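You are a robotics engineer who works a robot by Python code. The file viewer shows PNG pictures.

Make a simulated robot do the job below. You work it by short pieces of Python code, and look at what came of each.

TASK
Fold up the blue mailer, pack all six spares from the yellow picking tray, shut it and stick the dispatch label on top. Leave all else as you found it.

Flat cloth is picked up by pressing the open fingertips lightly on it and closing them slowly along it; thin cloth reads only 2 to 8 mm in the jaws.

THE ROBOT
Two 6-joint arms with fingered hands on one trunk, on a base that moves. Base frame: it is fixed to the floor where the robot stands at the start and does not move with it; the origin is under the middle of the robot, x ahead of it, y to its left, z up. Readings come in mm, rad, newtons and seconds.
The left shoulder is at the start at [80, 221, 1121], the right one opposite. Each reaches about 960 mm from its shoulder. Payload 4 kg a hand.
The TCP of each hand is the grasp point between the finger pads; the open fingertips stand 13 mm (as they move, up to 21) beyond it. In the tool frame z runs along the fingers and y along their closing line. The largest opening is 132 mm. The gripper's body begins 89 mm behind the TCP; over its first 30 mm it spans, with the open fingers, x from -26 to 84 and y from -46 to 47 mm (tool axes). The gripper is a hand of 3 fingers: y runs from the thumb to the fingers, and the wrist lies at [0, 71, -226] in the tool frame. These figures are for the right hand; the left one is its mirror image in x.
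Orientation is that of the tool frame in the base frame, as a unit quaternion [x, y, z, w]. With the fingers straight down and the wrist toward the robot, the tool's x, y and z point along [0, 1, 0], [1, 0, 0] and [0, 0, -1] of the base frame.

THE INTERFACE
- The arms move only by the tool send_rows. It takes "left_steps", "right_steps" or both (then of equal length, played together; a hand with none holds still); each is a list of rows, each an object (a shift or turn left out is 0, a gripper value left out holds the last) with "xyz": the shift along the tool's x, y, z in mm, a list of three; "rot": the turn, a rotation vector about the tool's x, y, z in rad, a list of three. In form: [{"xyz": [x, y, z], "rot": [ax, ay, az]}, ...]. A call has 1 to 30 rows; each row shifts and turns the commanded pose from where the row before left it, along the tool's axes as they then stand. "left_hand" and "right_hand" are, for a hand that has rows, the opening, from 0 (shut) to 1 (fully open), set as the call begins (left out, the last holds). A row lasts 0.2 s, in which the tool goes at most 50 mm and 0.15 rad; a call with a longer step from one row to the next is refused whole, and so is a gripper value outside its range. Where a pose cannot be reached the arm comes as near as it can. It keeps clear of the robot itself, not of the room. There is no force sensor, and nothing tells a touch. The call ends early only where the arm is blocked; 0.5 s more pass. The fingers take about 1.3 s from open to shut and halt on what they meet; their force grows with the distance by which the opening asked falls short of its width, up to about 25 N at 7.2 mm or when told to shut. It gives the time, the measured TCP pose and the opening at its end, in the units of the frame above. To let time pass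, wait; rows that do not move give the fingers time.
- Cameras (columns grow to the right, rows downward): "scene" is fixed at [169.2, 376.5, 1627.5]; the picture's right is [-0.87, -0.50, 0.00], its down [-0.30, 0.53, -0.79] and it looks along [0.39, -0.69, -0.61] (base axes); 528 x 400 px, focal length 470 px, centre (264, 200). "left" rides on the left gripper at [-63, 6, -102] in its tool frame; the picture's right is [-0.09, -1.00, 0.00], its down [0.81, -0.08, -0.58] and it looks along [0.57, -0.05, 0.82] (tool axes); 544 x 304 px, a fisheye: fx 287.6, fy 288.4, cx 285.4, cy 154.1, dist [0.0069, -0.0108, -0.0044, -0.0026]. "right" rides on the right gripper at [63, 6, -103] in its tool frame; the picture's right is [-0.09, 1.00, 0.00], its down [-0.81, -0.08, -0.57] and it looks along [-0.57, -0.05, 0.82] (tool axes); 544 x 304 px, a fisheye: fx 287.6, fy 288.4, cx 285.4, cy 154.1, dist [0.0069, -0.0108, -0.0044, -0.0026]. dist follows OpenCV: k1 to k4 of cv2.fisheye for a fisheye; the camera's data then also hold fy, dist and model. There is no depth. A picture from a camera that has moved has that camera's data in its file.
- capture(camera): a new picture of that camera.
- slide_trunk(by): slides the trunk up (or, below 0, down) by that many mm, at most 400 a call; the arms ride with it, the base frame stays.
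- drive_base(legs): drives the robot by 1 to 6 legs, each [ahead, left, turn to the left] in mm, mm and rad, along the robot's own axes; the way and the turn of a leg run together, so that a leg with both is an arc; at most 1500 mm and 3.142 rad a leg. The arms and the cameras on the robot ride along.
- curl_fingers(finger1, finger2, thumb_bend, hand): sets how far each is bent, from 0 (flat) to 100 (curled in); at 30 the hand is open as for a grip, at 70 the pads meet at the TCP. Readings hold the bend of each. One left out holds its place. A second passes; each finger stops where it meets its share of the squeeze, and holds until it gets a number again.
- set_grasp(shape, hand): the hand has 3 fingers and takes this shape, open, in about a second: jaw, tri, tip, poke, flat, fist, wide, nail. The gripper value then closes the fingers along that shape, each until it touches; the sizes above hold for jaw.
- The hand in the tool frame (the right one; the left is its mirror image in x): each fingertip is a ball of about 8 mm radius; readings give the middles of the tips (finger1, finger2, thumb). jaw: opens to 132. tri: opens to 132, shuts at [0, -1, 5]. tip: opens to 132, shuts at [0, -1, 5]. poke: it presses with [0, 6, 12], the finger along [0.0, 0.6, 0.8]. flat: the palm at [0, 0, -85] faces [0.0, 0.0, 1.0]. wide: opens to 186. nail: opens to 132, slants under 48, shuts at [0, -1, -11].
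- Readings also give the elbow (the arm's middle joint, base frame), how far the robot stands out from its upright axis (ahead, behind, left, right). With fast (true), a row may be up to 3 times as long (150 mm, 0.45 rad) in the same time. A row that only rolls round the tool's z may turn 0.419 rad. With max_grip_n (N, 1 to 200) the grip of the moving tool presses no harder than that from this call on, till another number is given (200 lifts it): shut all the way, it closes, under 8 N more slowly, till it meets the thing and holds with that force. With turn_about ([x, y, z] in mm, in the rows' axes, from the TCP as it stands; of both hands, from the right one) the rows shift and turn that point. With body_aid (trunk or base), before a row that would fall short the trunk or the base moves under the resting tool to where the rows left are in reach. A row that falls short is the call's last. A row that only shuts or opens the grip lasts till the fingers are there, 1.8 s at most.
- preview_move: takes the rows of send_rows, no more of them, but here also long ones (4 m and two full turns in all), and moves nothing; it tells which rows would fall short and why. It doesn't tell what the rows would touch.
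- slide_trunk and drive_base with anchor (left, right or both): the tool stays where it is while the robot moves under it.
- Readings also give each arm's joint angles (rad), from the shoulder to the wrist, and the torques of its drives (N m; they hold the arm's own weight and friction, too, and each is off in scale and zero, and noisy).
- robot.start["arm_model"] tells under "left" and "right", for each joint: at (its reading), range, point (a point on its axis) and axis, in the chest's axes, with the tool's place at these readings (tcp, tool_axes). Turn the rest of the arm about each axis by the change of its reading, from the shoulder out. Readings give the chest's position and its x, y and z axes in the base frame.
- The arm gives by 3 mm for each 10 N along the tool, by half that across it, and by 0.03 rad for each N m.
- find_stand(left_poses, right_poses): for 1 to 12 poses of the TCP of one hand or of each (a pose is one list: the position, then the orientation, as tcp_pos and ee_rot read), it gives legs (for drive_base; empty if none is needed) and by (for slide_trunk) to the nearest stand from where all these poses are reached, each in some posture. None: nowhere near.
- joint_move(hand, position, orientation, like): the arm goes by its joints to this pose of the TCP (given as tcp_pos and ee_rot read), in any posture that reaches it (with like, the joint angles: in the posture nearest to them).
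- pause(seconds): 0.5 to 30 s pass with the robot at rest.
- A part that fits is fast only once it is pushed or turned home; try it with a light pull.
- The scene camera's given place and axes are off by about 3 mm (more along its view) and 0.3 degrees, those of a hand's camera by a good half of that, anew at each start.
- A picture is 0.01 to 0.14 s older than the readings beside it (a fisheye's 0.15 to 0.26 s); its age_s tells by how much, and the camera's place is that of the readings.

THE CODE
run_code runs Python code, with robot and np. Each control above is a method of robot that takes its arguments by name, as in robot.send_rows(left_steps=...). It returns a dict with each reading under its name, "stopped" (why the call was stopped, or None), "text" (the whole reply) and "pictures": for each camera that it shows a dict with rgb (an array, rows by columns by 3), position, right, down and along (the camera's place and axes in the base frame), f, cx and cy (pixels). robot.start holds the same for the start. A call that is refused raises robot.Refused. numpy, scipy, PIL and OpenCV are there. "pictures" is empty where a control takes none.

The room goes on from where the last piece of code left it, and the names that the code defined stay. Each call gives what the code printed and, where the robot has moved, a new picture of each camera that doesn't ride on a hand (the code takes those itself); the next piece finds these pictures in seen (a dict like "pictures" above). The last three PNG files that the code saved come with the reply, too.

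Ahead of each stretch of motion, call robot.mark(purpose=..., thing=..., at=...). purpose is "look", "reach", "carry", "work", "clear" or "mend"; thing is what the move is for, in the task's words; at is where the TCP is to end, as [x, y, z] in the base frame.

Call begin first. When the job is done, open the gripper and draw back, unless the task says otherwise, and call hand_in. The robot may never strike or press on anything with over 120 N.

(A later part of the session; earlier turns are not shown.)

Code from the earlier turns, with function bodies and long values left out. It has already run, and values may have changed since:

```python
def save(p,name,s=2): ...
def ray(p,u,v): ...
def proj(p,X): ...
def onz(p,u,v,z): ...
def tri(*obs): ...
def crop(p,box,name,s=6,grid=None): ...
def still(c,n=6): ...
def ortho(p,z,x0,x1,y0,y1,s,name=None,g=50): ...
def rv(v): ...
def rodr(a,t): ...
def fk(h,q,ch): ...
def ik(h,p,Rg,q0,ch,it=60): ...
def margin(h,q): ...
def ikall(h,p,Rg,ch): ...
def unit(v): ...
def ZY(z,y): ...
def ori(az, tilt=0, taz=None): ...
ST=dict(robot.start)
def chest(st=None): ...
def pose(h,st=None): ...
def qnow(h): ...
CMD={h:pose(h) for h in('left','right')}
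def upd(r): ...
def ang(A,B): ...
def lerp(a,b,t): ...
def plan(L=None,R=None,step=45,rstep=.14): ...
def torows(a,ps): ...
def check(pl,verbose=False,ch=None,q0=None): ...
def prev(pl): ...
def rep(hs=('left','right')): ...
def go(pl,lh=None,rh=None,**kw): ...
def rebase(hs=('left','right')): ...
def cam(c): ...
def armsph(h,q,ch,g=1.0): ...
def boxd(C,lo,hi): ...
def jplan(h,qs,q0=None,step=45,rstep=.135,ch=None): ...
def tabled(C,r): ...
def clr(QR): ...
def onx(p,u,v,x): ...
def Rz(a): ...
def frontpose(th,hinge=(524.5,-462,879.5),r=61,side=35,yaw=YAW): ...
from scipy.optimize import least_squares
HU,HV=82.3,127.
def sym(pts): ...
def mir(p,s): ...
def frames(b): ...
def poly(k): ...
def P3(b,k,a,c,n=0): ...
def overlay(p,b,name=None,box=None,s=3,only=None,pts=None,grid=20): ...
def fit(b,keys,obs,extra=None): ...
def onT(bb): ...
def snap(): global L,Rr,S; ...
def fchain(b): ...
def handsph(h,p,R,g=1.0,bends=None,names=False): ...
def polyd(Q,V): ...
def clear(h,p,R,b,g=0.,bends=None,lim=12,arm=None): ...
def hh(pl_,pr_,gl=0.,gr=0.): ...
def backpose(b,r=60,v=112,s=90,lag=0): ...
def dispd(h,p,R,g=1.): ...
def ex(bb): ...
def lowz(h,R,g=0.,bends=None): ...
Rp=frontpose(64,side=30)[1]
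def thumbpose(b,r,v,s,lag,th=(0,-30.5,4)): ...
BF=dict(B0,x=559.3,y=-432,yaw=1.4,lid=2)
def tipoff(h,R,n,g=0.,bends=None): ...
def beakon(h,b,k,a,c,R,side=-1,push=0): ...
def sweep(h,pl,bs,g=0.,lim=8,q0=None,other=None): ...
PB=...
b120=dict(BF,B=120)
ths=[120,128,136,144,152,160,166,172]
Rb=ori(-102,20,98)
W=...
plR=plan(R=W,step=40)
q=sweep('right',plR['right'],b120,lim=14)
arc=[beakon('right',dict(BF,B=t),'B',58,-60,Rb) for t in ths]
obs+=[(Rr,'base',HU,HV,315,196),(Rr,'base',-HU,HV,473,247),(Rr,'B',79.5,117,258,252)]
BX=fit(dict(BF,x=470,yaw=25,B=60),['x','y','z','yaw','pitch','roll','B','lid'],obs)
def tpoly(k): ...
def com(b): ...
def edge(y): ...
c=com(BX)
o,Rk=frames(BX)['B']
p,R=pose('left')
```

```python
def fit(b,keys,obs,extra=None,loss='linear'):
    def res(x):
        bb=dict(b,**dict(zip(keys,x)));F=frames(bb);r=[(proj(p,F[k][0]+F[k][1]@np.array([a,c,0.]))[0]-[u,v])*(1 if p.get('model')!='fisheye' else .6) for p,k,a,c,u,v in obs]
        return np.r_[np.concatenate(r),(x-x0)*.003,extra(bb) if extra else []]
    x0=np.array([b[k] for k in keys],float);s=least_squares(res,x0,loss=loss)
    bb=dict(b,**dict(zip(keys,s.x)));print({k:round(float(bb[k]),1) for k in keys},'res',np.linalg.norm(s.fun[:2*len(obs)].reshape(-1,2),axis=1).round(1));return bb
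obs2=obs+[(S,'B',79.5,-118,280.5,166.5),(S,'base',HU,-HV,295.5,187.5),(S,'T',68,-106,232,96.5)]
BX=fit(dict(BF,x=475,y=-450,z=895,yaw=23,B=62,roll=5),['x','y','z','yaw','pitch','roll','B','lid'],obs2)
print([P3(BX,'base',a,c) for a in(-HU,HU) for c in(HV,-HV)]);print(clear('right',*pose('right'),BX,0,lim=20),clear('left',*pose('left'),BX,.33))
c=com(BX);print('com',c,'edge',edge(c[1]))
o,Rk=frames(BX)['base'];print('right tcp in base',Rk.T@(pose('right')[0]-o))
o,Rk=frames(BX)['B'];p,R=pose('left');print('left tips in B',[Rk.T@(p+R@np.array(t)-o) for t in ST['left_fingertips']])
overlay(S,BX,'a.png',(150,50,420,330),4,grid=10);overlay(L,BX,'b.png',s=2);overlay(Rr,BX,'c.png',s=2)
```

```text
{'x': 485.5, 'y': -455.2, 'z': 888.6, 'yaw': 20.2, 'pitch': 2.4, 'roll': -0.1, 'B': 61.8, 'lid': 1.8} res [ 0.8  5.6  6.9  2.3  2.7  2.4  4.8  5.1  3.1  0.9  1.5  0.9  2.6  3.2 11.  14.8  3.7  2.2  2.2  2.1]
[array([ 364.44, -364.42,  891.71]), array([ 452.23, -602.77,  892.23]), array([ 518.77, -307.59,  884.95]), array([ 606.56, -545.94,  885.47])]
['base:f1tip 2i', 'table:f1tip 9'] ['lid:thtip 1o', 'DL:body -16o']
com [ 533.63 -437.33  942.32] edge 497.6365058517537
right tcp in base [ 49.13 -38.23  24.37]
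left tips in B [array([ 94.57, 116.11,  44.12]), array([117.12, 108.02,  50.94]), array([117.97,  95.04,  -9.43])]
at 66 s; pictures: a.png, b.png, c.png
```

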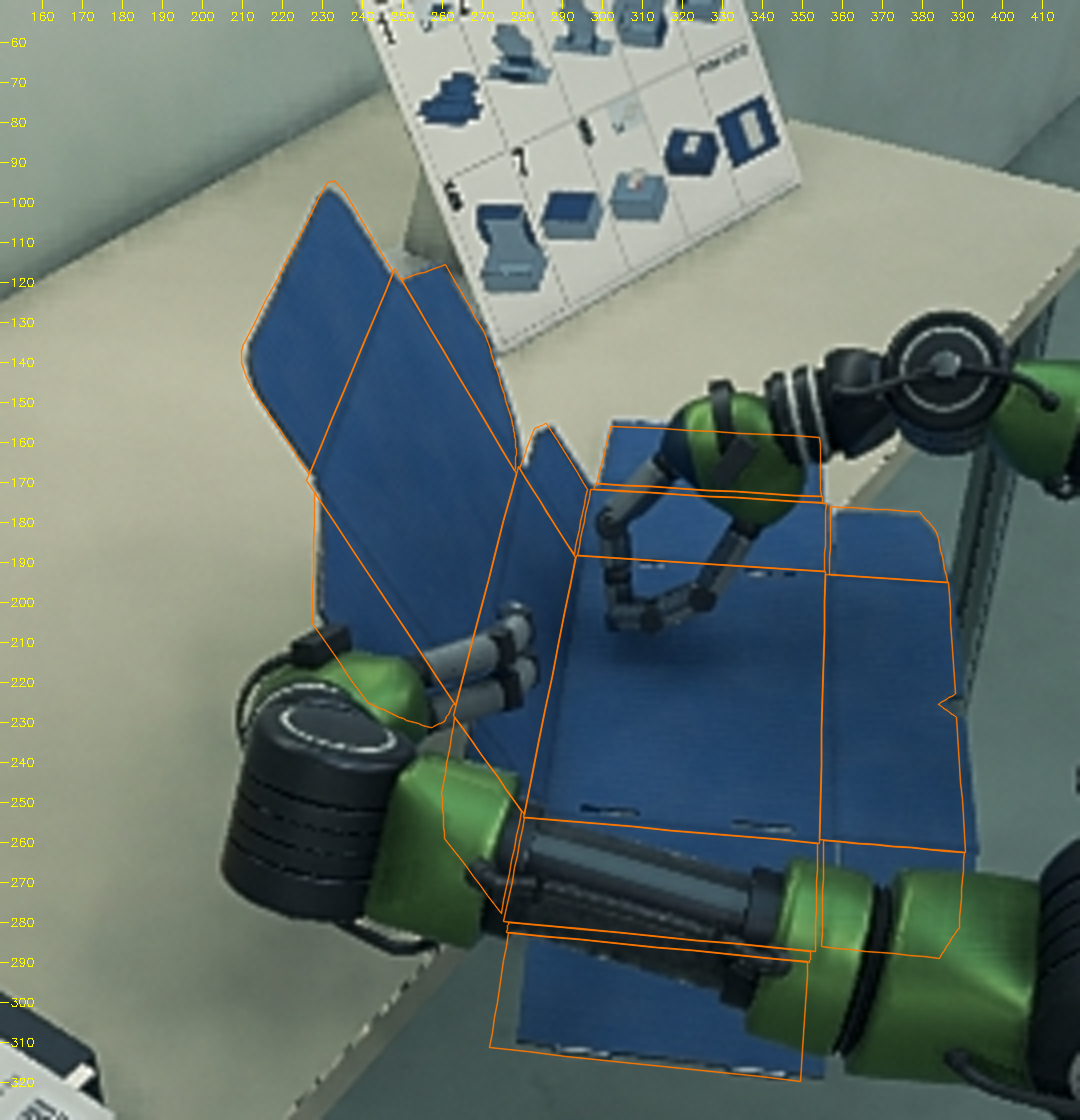

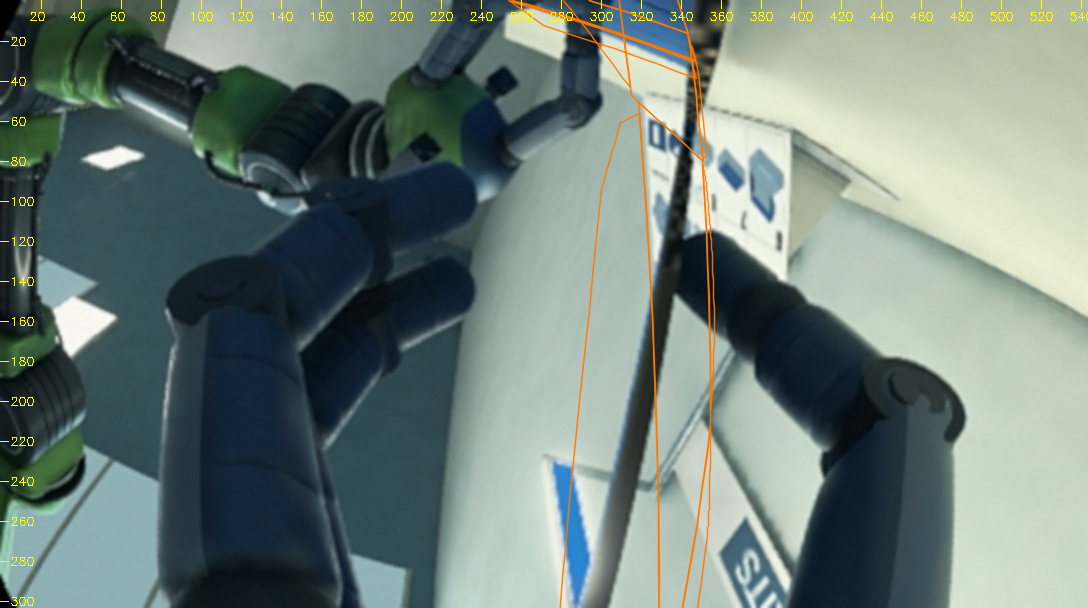

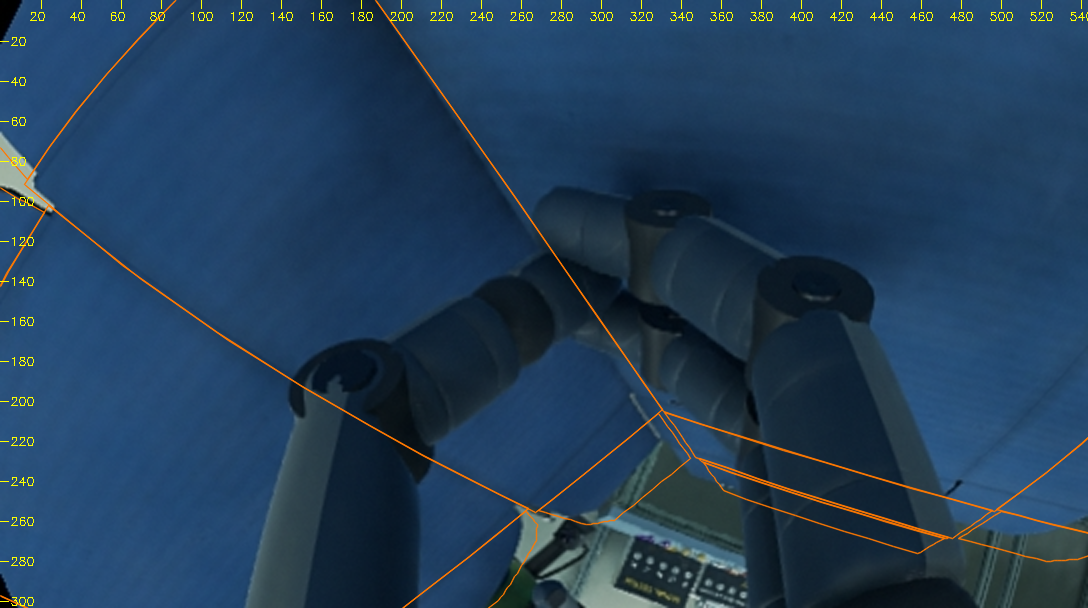

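```python
snap()
overlay(S,None,'a.png',(200,85,410,330),5,grid=10);overlay(L,None,'b.png',s=2);overlay(Rr,None,'c.png',s=2)
```

```text
at 66 s; pictures: a.png, b.png, c.png
```

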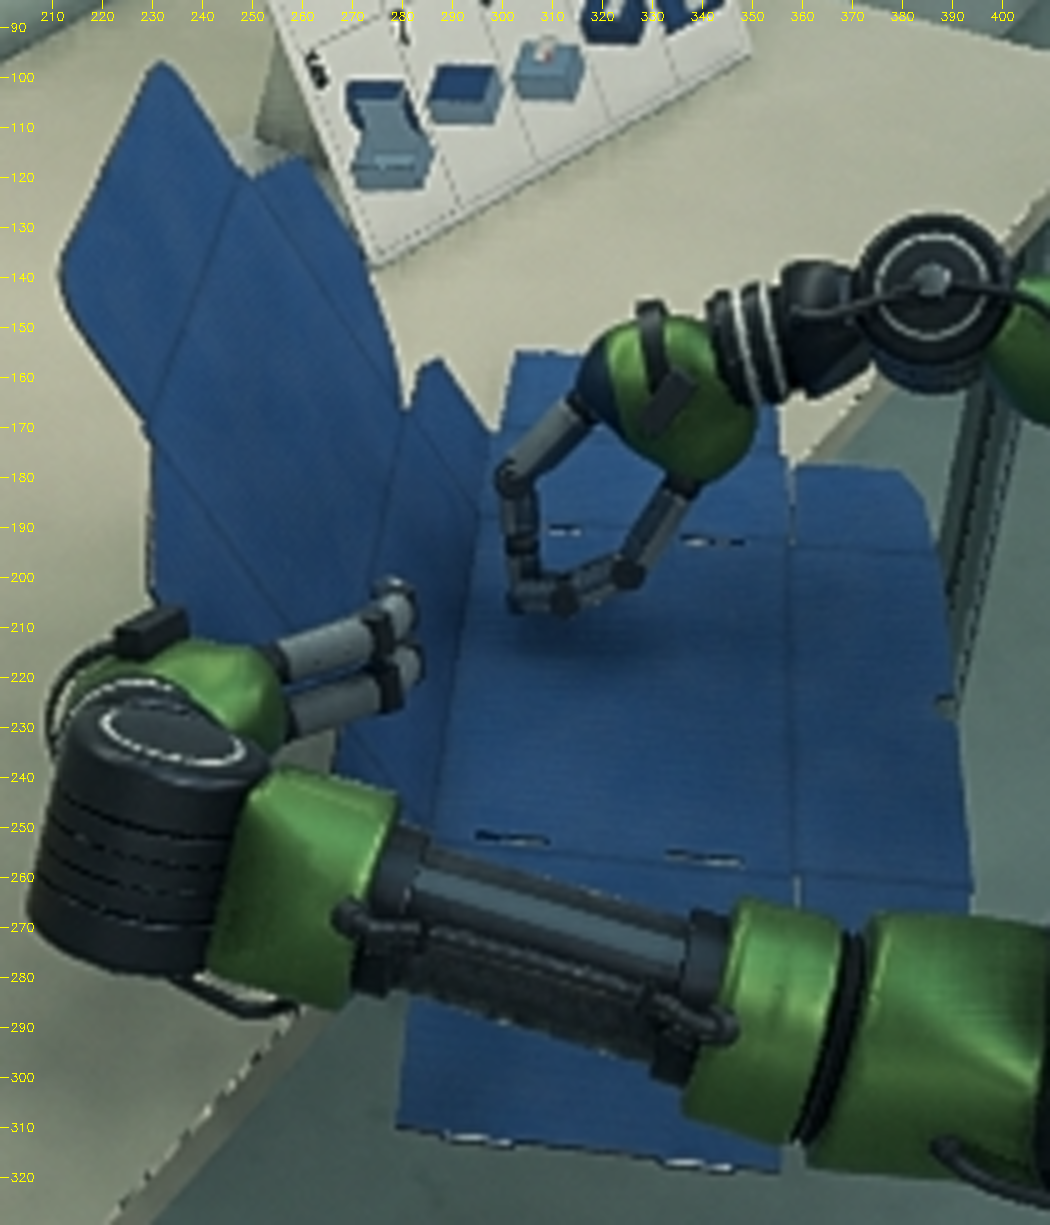

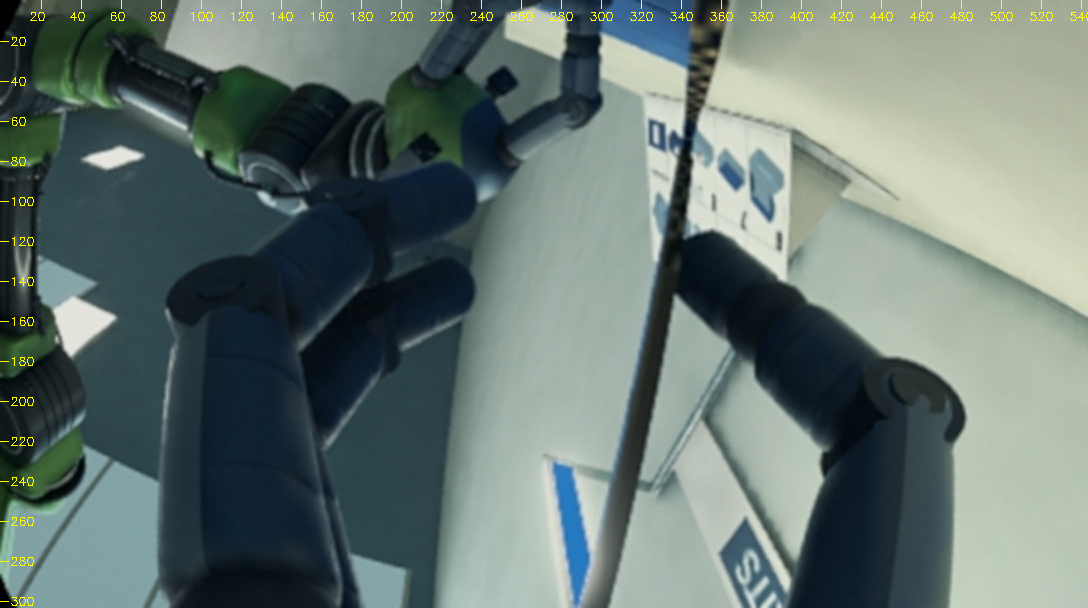

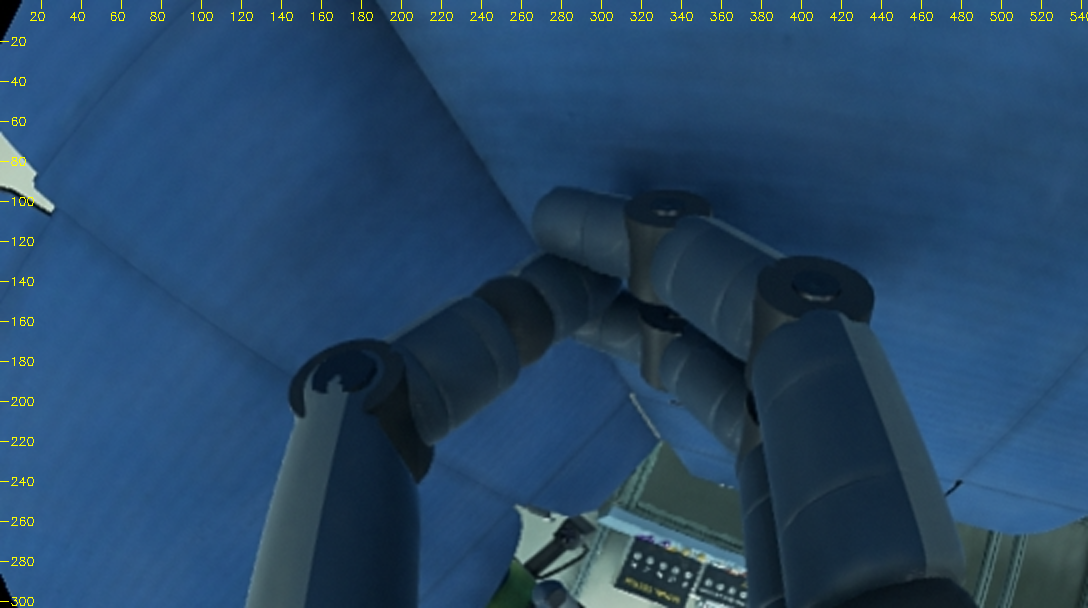

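```python
oS=[(S,)+o[1:] for o in obs2 if o[0].get('model')!='fisheye']
oR=[(Rr,'B',79.5,-117,27,105),(Rr,'base',HU,HV,315,196),(Rr,'base',-HU,HV,480,240),(Rr,'B',79.5,117,258,252),(Rr,'IL',77,-76,345,236),(Rr,'OL',80,-81.5,330,220),(Rr,'B',79.5,-124.5,17,88)]
K=['x','y','z','yaw','pitch','roll','B']
b1=fit(dict(BX,lid=2),K+['lid'],oS);b2=fit(dict(BX,lid=2),K,oR);b3=fit(dict(BX,lid=2),K+['lid','OL'],oS+oR)
print(Rr['position'],pose('right')[0]+pose('right')[1]@np.array([63,6,-103]))
overlay(S,b1,'a.png',(150,50,420,330),4,grid=10);overlay(L,b2,'b.png',s=2);overlay(Rr,b2,'c.png',s=2)
```

```text
{'x': 482.6, 'y': -467.1, 'z': 882.4, 'yaw': 21.3, 'pitch': -0.0, 'roll': 0.1, 'B': 58.4, 'lid': 1.0} res [0.8 0.6 0.4 1.3 0.5 1.2 1.  0.6 1.  0.7 1.1 1.1 0.9 0.7 0.2 0.5]
{'x': 492.7, 'y': -443.5, 'z': 878.5, 'yaw': 16.6, 'pitch': -0.6, 'roll': 0.2, 'B': 68.1} res [2.  1.2 1.7 0.4 0.6 0.9 1.9]
{'x': 487.1, 'y': -455.2, 'z': 885.8, 'yaw': 19.8, 'pitch': 2.1, 'roll': -0.7, 'B': 62.5, 'lid': 1.0, 'OL': 2.3} res [ 1.3  7.6  8.6  1.9  3.2  2.3  6.4  6.4  4.7  1.1  1.1  1.   3.6  2.   2.4  2.1  4.3  9.2 10.6  3.6  9.3  9.6  3.7]
[ 516.8 -580.9  957.1] [ 517.21 -580.67  959.56]
at 66 s; pictures: a.png, b.png, c.png
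```

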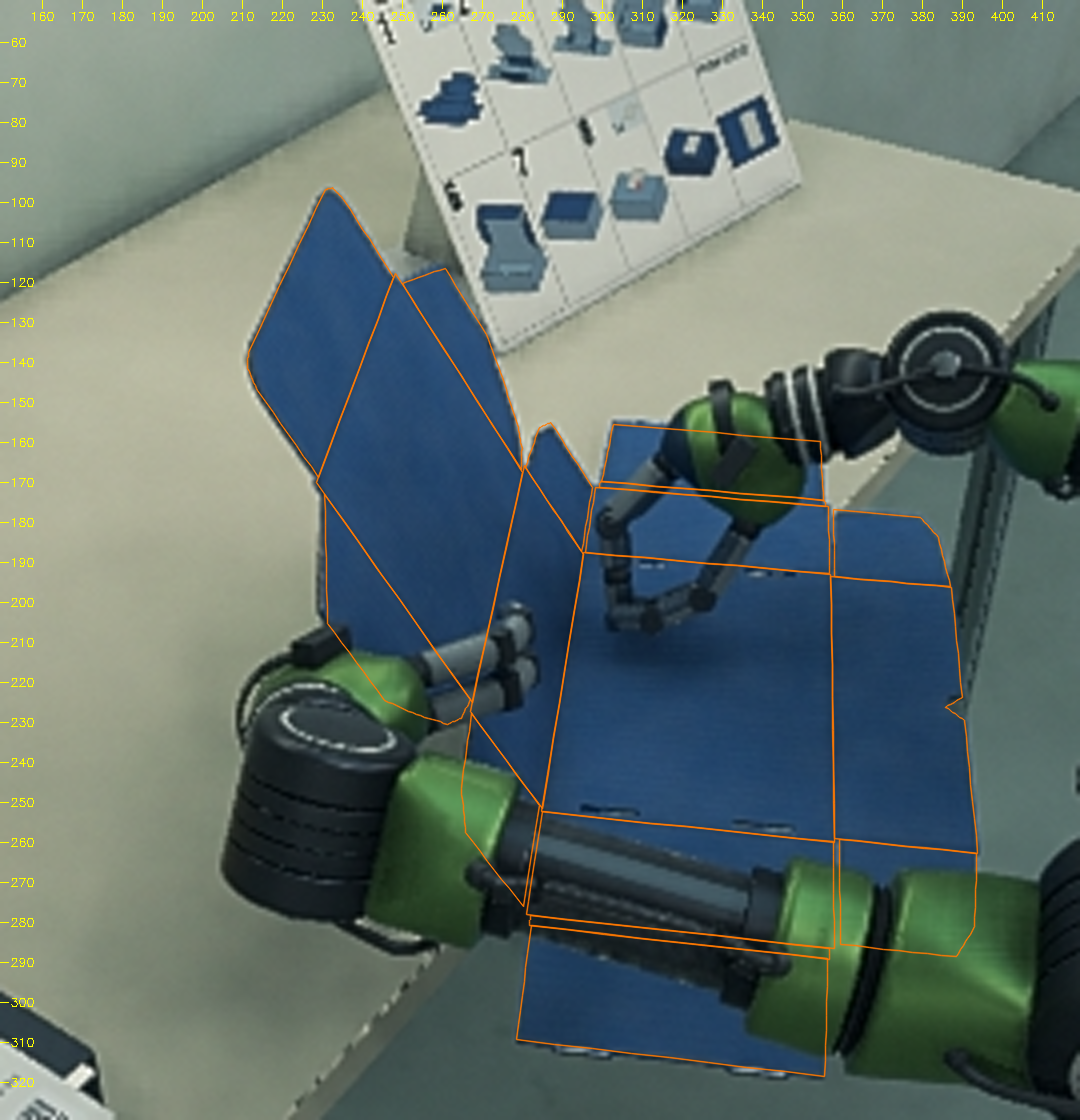

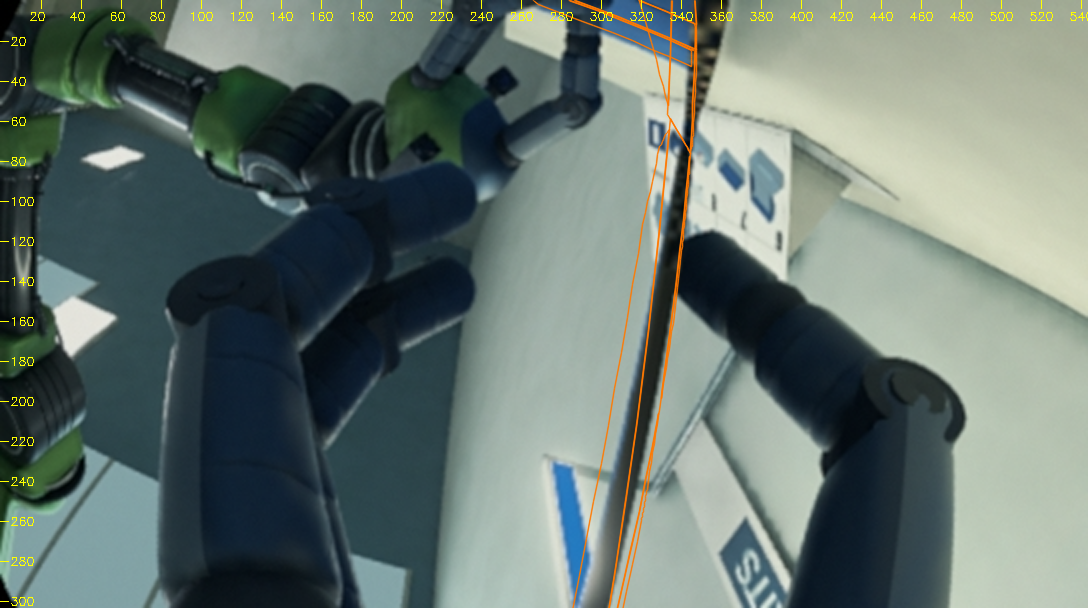

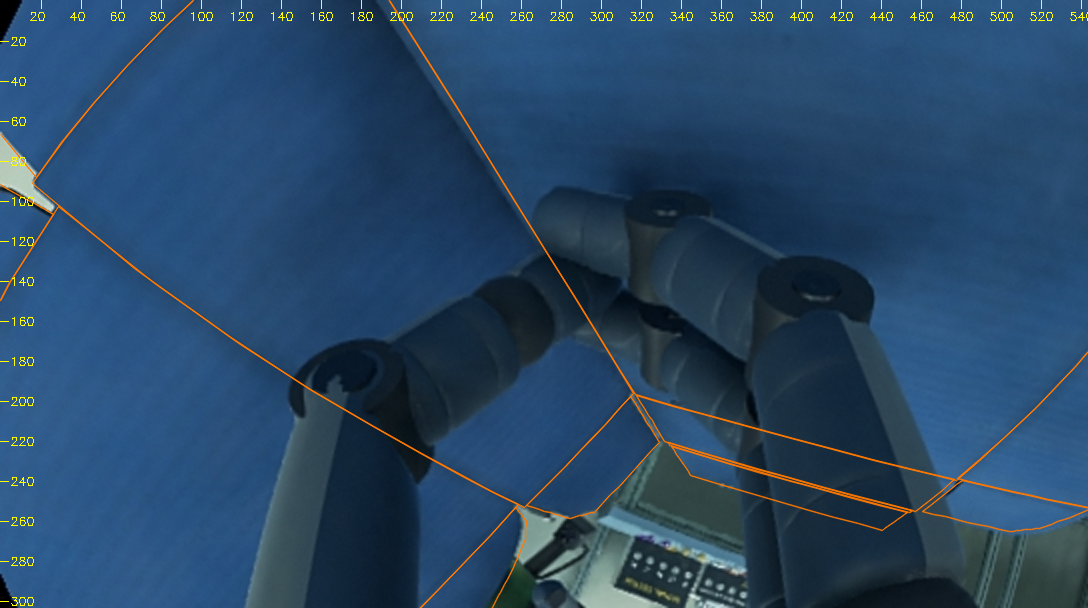

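```python
robot.mark(purpose='mend',thing='base of the blue mailer',at=[540,-474,894])
r=go(plan(R=[([541,-474,898],Rp),([541,-474,894],Rp),([541,-474,894],Rp)],step=20));print(ST['right_fingertips'],ST['right_joint torques'])
snap();print(S['age_s'],L['age_s'],Rr['age_s'])
overlay(S,b1,'a.png',(200,85,410,330),5,grid=10);overlay(L,b1,'b.png',s=2);overlay(Rr,b1,'c.png',s=2)
```

```text
right tcp [ 541.8 -473.5  896.9] dev [0.8 0.5 2.9] rotdev [0.004, -0.013, 0.007] grip 0.0 q [-0.29 -0.19  1.8  -2.32  0.51 -0.39]
[[12.4, -2.4, 1.0], [-12.8, 1.9, 2.2], [0.0, 1.1, 1.1]] [-2.1, 3.18, -0.61, 3.21, -0.43, 0.49, -0.3]
0.109 0.239 0.202
at 67 s; pictures: scene, a.png, b.png, c.png
```

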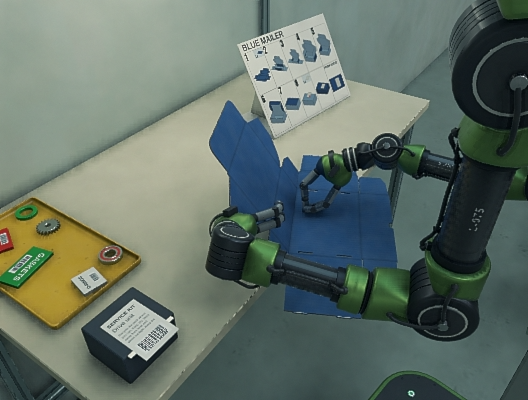

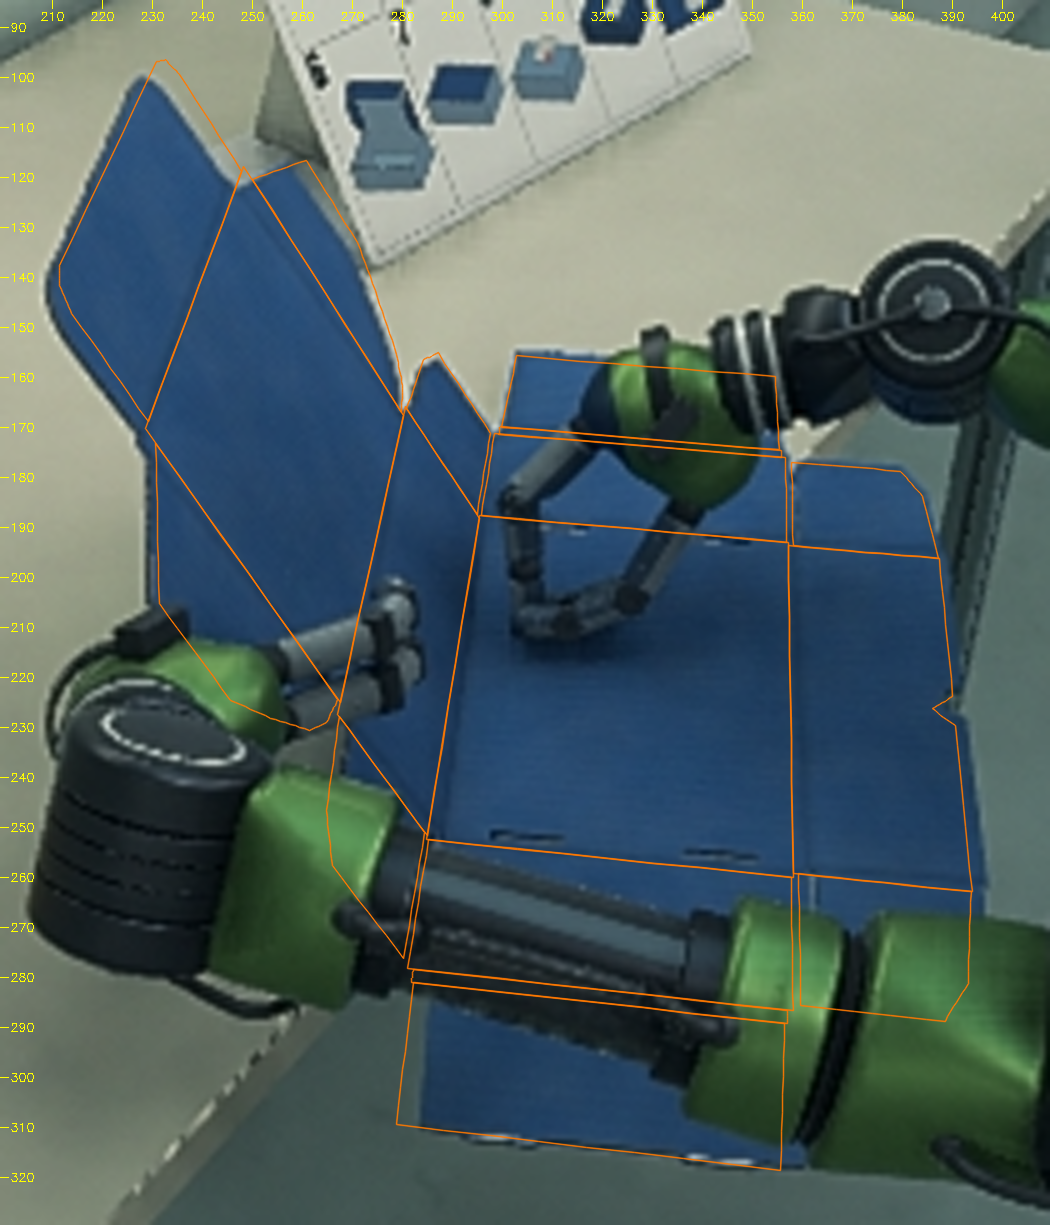

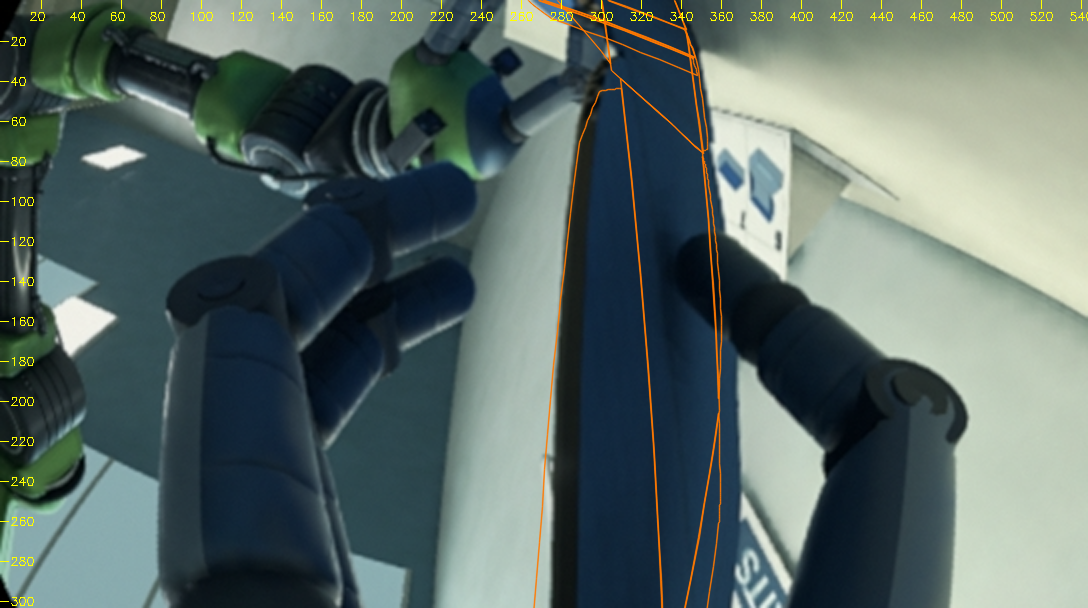

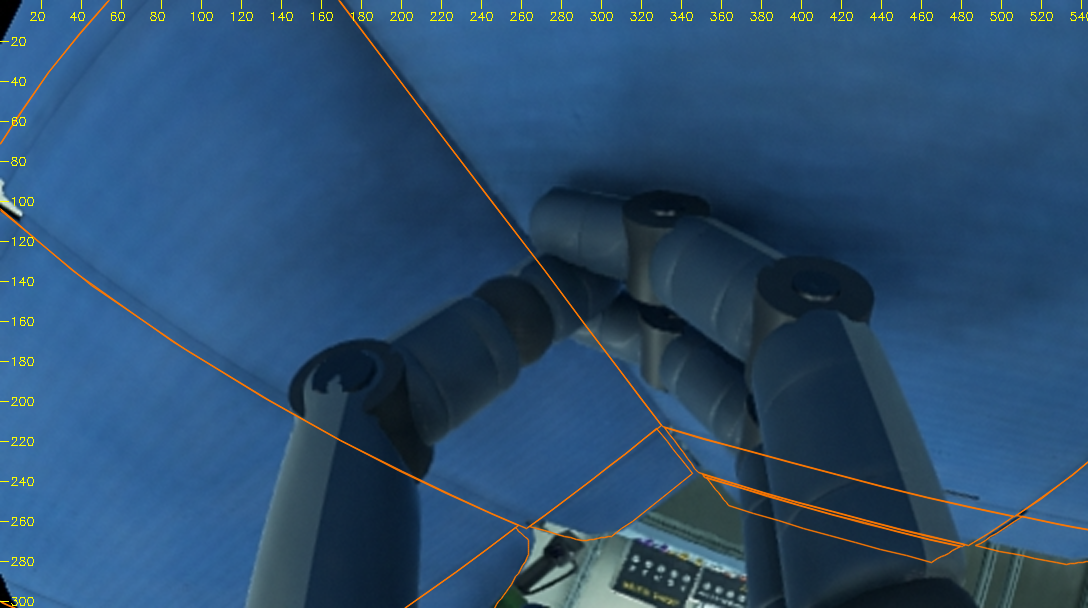

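```python
obs=[(S,'DR',73,122,258,118.3),(S,'IL',77,-76,283.3,310),(S,'lid',160,-114,247,121),(S,'base',-HU,HV,362,259),(S,'base',44.5,121.5,305,251.5),(S,'base',-44.5,121.5,343.5,255.6),(S,'IR',77,76,302.5,154.5),(S,'BR',79,62,286.5,156.3),(S,'B',79.5,-118,280,167),(S,'T',68,-106,228,99.5),(S,'F',78.5,-124.3,396.7,262),(Rr,'B',79.5,-117,10,106),(Rr,'base',HU,HV,333,215)]
BX=fit(dict(b1,z=882.8,pitch=0,roll=0),['x','y','yaw','B','lid'],obs)
p,R=pose('right');o,Rk=frames(BX)['base'];cf=p+R@np.array(ST['right_fingertips'][0]);cl_=Rk.T@(cf-o);print('contact in base',cl_)
o2,Rk2=frames(BX)['B'];pL,RL=pose('left');print('left thumb in B',Rk2.T@(pL+RL@np.array(ST['left_fingertips'][2])-o2))
BT=dict(BX,x=575,y=-436,yaw=3,B=32,lid=1)
WL=[];WR=[];bs=[]
for t in np.linspace(0,1,9)[1:]:
    b={k:BX[k]+(BT[k]-BX[k])*t for k in BX};bs.append(b)
    Rr_=Rz(np.radians(b['yaw']-BX['yaw']))@CMD['right'][1]
    c_=P3(b,'base',*cl_);off=Rz(np.radians(b['yaw']-BX['yaw']))@(CMD['right'][0]-cf)
    WR.append((c_+off+[0,0,.7],Rr_))
    WL.append(thumbpose(dict(b,B=b['B']-6*min(1,3*t)),114,105+12*t,95*t+85*(1-t),-15+60*t))
sweep('right',WR,bs,lim=6);sweep('left',WL,bs,g=.33,lim=6);print([round(dispd('left',*w,.33)) for w in WL],ang(WL[0][1],CMD['left'][1]),CMD['left'][0])
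```

```text
{'x': 478.7, 'y': -467.3, 'yaw': 22.5, 'B': 55.6, 'lid': 2.1} res [0.1 1.  1.8 1.5 1.9 1.2 1.4 0.7 1.5 1.  0.4 2.6 2.6]
contact in base [ 57.23 -41.33   8.83]
left thumb in B [127.2   97.68 -11.23]
0 [ 553. -473.  895.] m0.42  ['base:f1tip -8o', 'table:f1tip -8'] 
1 [ 564. -471.  895.] m0.31  ['base:f1tip -8o', 'table:f1tip -8'] 
2 [ 576. -470.  895.] m0.19  ['base:f1tip -8o', 'table:f1tip -8'] 
3 [ 587. -469.  895.] m0.04  ['base:f1tip -8o', 'table:f1tip -8'] 
4 [ 598. -467.  895.] m0.00 ERR40 ['base:f1tip -8o', 'table:f1tip -8'] 
5 [ 610. -466.  895.] m0.00 ERR91 ['base:f1tip -8o', 'table:f1tip -8'] 
6 [ 621. -465.  895.] m0.00 ERR136 ['base:f1tip -8o', 'table:f1tip -8'] 
7 [ 632. -463.  895.] m0.00 ERR175 ['base:f1tip -8o', 'table:f1tip -8'] 
0 [ 581. -313.  981.] m0.61  ['BL:cam 2i', 'lid:thtip 5o'] 
1 [ 610. -308.  979.] m0.81  [] 
2 [ 638. -305.  976.] m0.80  [] 
3 [ 664. -303.  973.] m0.68  [] 
4 [ 690. -302.  970.] m0.58  [] 
5 [ 716. -302.  966.] m0.49  [] 
6 [ 742. -303.  960.] m0.43  ['lid:f2tip 4i', 'DL:f2tip 4i'] 
7 [ 767. -305.  953.] m0.44  ['lid:f2tip -3i', 'DL:f2tip -3i'] 
[86, 56, 40, 37, 34, 31, 27, 37] 0.5081239233872221 [ 562.93 -311.01  993.07]
at 67 s; pictures: none, as the robot has not moved
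```

```python
robot.mark(purpose='mend',thing='blue mailer',at=[745,-315,965])
pL,RL=CMD['left']
r=go({'left':[(pL-RL[:,1]*7*i,RL) for i in(1,2,3,3)]},lh=0.0,max_grip_n=10)
print(ST['left_fingertips'])
pL,RL=pose('left');tp=np.array(ST['left_fingertips']);ct=(tp[2]+tp[:2].mean(0))/2
pc=pL+RL@ct;loc=Rk2.T@(pc-o2);print('pinch in B',loc)
BT=dict(BX,x=575,y=-436,yaw=4,B=42,lid=2)
WL=[];WR=[];bs=[]
for t in np.linspace(0,1,11)[1:]:
    b={k:BX[k]+(BT[k]-BX[k])*t for k in BX};bs.append(b)
    WR.append((P3(b,'base',*cl_)+(CMD['right'][0]-cf)+[0,0,.5],CMD['right'][1]))
    Rt=backpose(BT,127,98,93,18)[1];Rl=lerp((pL,CMD['left'][1]),(pL,Rt),t)[1]
    WL.append((P3(b,'B',*loc)-Rl@ct,Rl))
sweep('right',WR[::3],bs[::3],lim=6);sweep('left',WL,bs,g=0,lim=3);print([round(dispd('left',*w,0)) for w in WL])
```

```text
left tcp [ 581.8 -310.   987.4] dev [-1.1  0.5  0.8] rotdev [-0.001, 0.001, 0.002] grip 24.9 q [ 0.48 -0.09  1.77  1.1  -1.23 -2.77]
[[-11.0, 11.3, 5.4], [12.2, 11.5, 5.3], [0.0, -31.1, 5.0]]
pinch in B [128.    97.97  -8.88]
0 [ 550. -473.  894.] m0.51  ['base:f1d -8i', 'table:f1tip -8'] 
1 [ 577. -470.  894.] m0.51  ['base:f1d -8i', 'table:f1tip -8'] 
2 [ 603. -467.  894.] m0.51  ['base:f1d -8i', 'table:f1tip -8'] 
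3 [ 629. -464.  894.] m0.51  ['base:f1d -8i', 'table:f1tip -8'] 
0 [ 599. -310.  986.] m0.32  ['lid:f1tip -6i', 'DL:body -9o'] 
1 [ 616. -310.  985.] m0.40  ['lid:f1tip -5i', 'DL:body -9o'] 
2 [ 632. -310.  983.] m0.48  ['lid:f1tip -4i', 'DL:body -9o'] 
3 [ 649. -311.  982.] m0.56  ['lid:f1tip -3i', 'DL:body -9o'] 
4 [ 666. -312.  980.] m0.64  ['lid:f2tip -2i', 'DL:body -9o'] 
5 [ 682. -313.  978.] m0.72  ['lid:f2tip -3i', 'DL:body -9o'] 
6 [ 698. -315.  977.] m0.74  ['BL:cam 2i', 'lid:f2tip -4i', 'DL:body -9o'] 
7 [ 714. -317.  975.] m0.74  ['BL:cam 1i', 'lid:f2tip -5i', 'DL:body -7o'] 
8 [ 730. -318.  973.] m0.74  ['BL:cam 3i', 'lid:f2tip -6i', 'DL:body -5i'] 
9 [ 746. -321.  971.] m0.74  ['lid:f2tip -7i', 'DL:body -2i'] 
[59, 56, 53, 50, 47, 45, 42, 40, 37, 35]
at 69 s; pictures: scene
```

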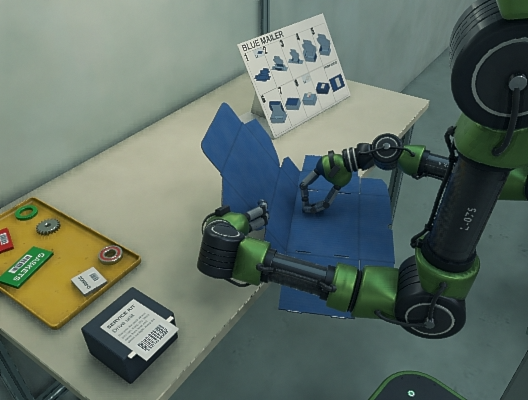

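```python
r=upd(robot.pause(seconds=1.0));print(ST['left_fingertips'],ST['left_grip_width'])
snap()
overlay(S,BX,'a.png',(190,85,410,330),5,grid=10);overlay(L,BX,'b.png',s=2);overlay(Rr,BX,'c.png',s=2)
```

```text
[[-12.0, 1.4, 4.5], [11.2, -3.2, 3.0], [-0.1, -20.7, 2.8]] 7.1
at 71 s; pictures: scene, a.png, b.png, c.png
```

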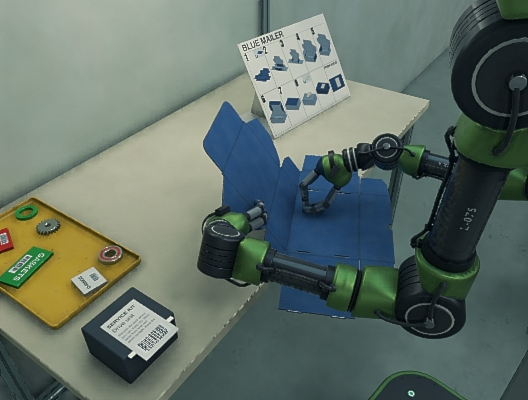

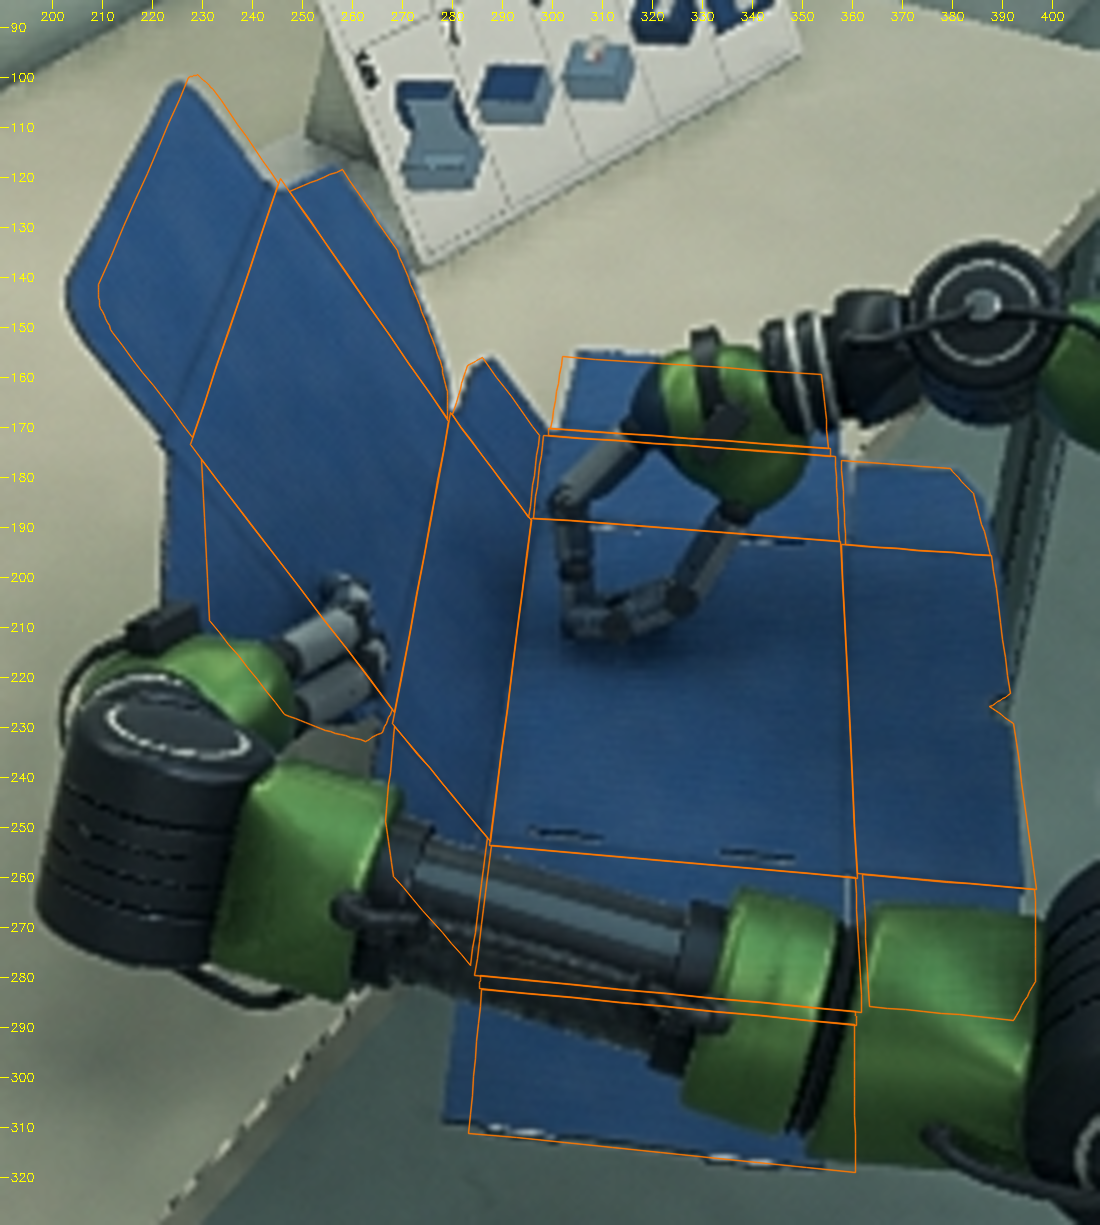

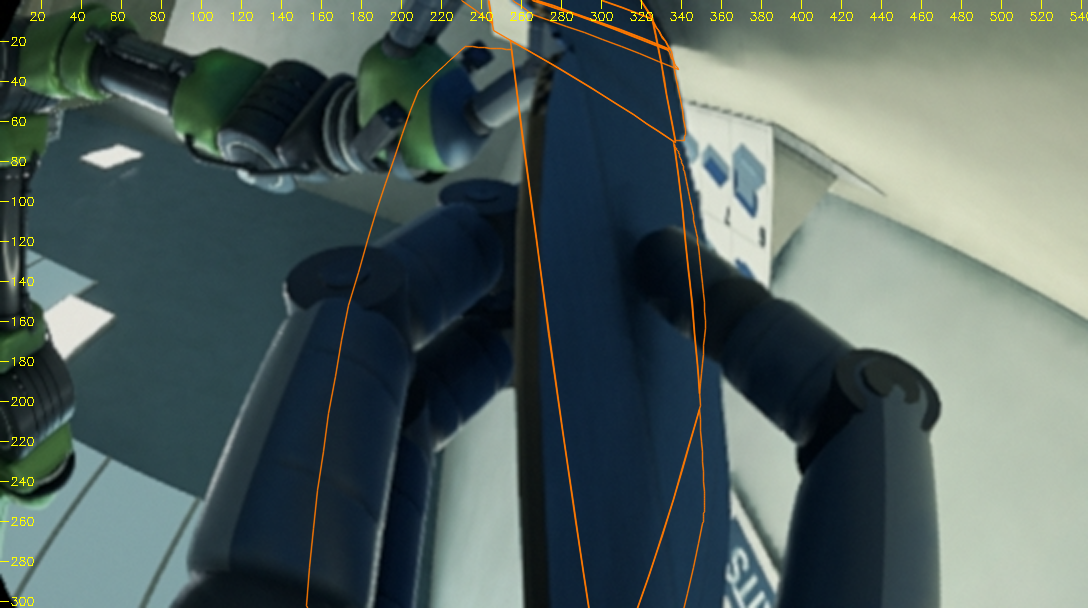

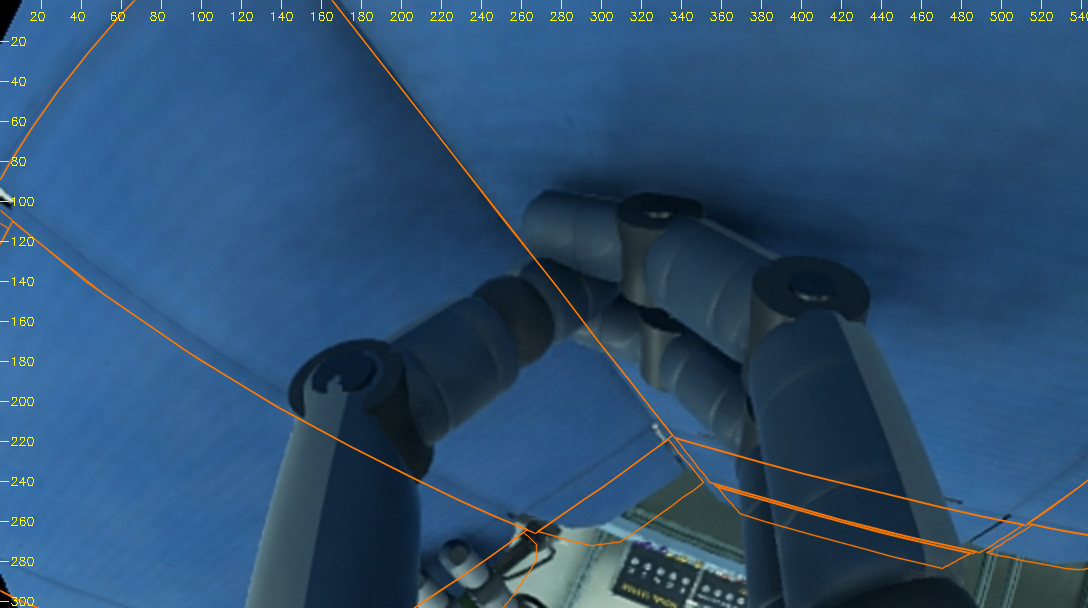

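```python
obs=[(S,'DR',73,122,257,117.5),(S,'IL',77,-76,278,308.5),(S,'lid',160,-114,245.5,122),(S,'base',-HU,HV,359.3,259.3),(S,'base',44.5,121.5,302.5,251.3),(S,'base',-44.5,121.5,341,255.6),(S,'IR',77,76,305,154.5),(S,'BR',79,62,287,156.3),(S,'B',79.5,-118,280,167),(S,'T',68,-106,226,100.5),(Rr,'base',HU,HV,326,211)]
BX=fit(BX,['x','y','yaw','B','lid'],obs)
o,Rk=frames(BX)['base'];o2,Rk2=frames(BX)['B'];p,R=pose('right');cf=p+R@np.array(ST['right_fingertips'][0]);cl_=Rk.T@(cf-o)
pL,RL=pose('left');tp=np.array(ST['left_fingertips']);ct=(tp[2]+tp[:2].mean(0))/2;loc=Rk2.T@(pL+RL@ct-o2);print(cl_,loc)
BT=dict(BX,x=575,y=-436,yaw=4,B=43,lid=2)
WL=[];WR=[];bs=[]
for t in np.linspace(0,1,13)[1:]:
    b={k:BX[k]+(BT[k]-BX[k])*t for k in BX};bs.append(b)
    WR.append((P3(b,'base',*cl_)+(CMD['right'][0]-cf)+[0,0,.5],CMD['right'][1]))
    Rt=backpose(BT,127,98,90,8)[1];Rl=lerp((pL,CMD['left'][1]),(pL,Rt),t)[1]
    WL.append((P3(b,'B',*loc)-Rl@ct,Rl))
pl={'left':WL,'right':WR};check(pl);assert min(dispd('left',*w,0) for w in WL)>15
robot.mark(purpose='mend',thing='blue mailer',at=WR[-1][0].round().tolist())
r=go(pl);print(ST['right_fingertips'],ST['left_fingertips'])
snap()
overlay(S,BT,'a.png',(110,70,410,330),4,grid=10);overlay(L,BT,'b.png',s=2);overlay(Rr,BT,'c.png',s=2)
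```

```text
{'x': 481.4, 'y': -470.8, 'yaw': 20.4, 'B': 52.4, 'lid': 2.6} res [1.  0.9 2.5 1.1 0.6 0.3 0.4 1.4 0.6 0.7 2.4]
[ 56.18 -36.1    9.81] [125.99 109.61   0.73]
left rows 12 margin 0.28 err 0.0 jump 0.06 |q6|min 1.23 elbow zmin 1065 q [ 0.41  0.34  1.15  1.01 -1.24 -2.19]
right rows 12 margin 0.49 err 0.1 jump 0.04 |q6|min 0.49 elbow zmin 1064 q [-0.32  0.05  1.54 -2.37  0.49 -0.33]
left tcp [ 734.2 -312.5  978.9] dev [-0.5 -0.8  0.6] rotdev [-0.001, -0.001, -0.002] grip 3.8 q [ 0.41  0.33  1.17  1.01 -1.24 -2.19]
right tcp [ 627.1 -456.2  896.9] dev [-0.9  0.8  2.4] rotdev [0.004, -0.007, 0.007] grip 0.0 q [-0.33  0.04  1.57 -2.36  0.49 -0.34]
[[12.2, -1.5, 1.2], [-12.8, 1.9, 2.2], [0.0, 1.1, 1.1]] [[-12.4, -3.3, 4.6], [11.8, -1.4, 4.0], [-0.1, -20.1, 4.1]]
at 74 s; pictures: scene, a.png, b.png, c.png
```

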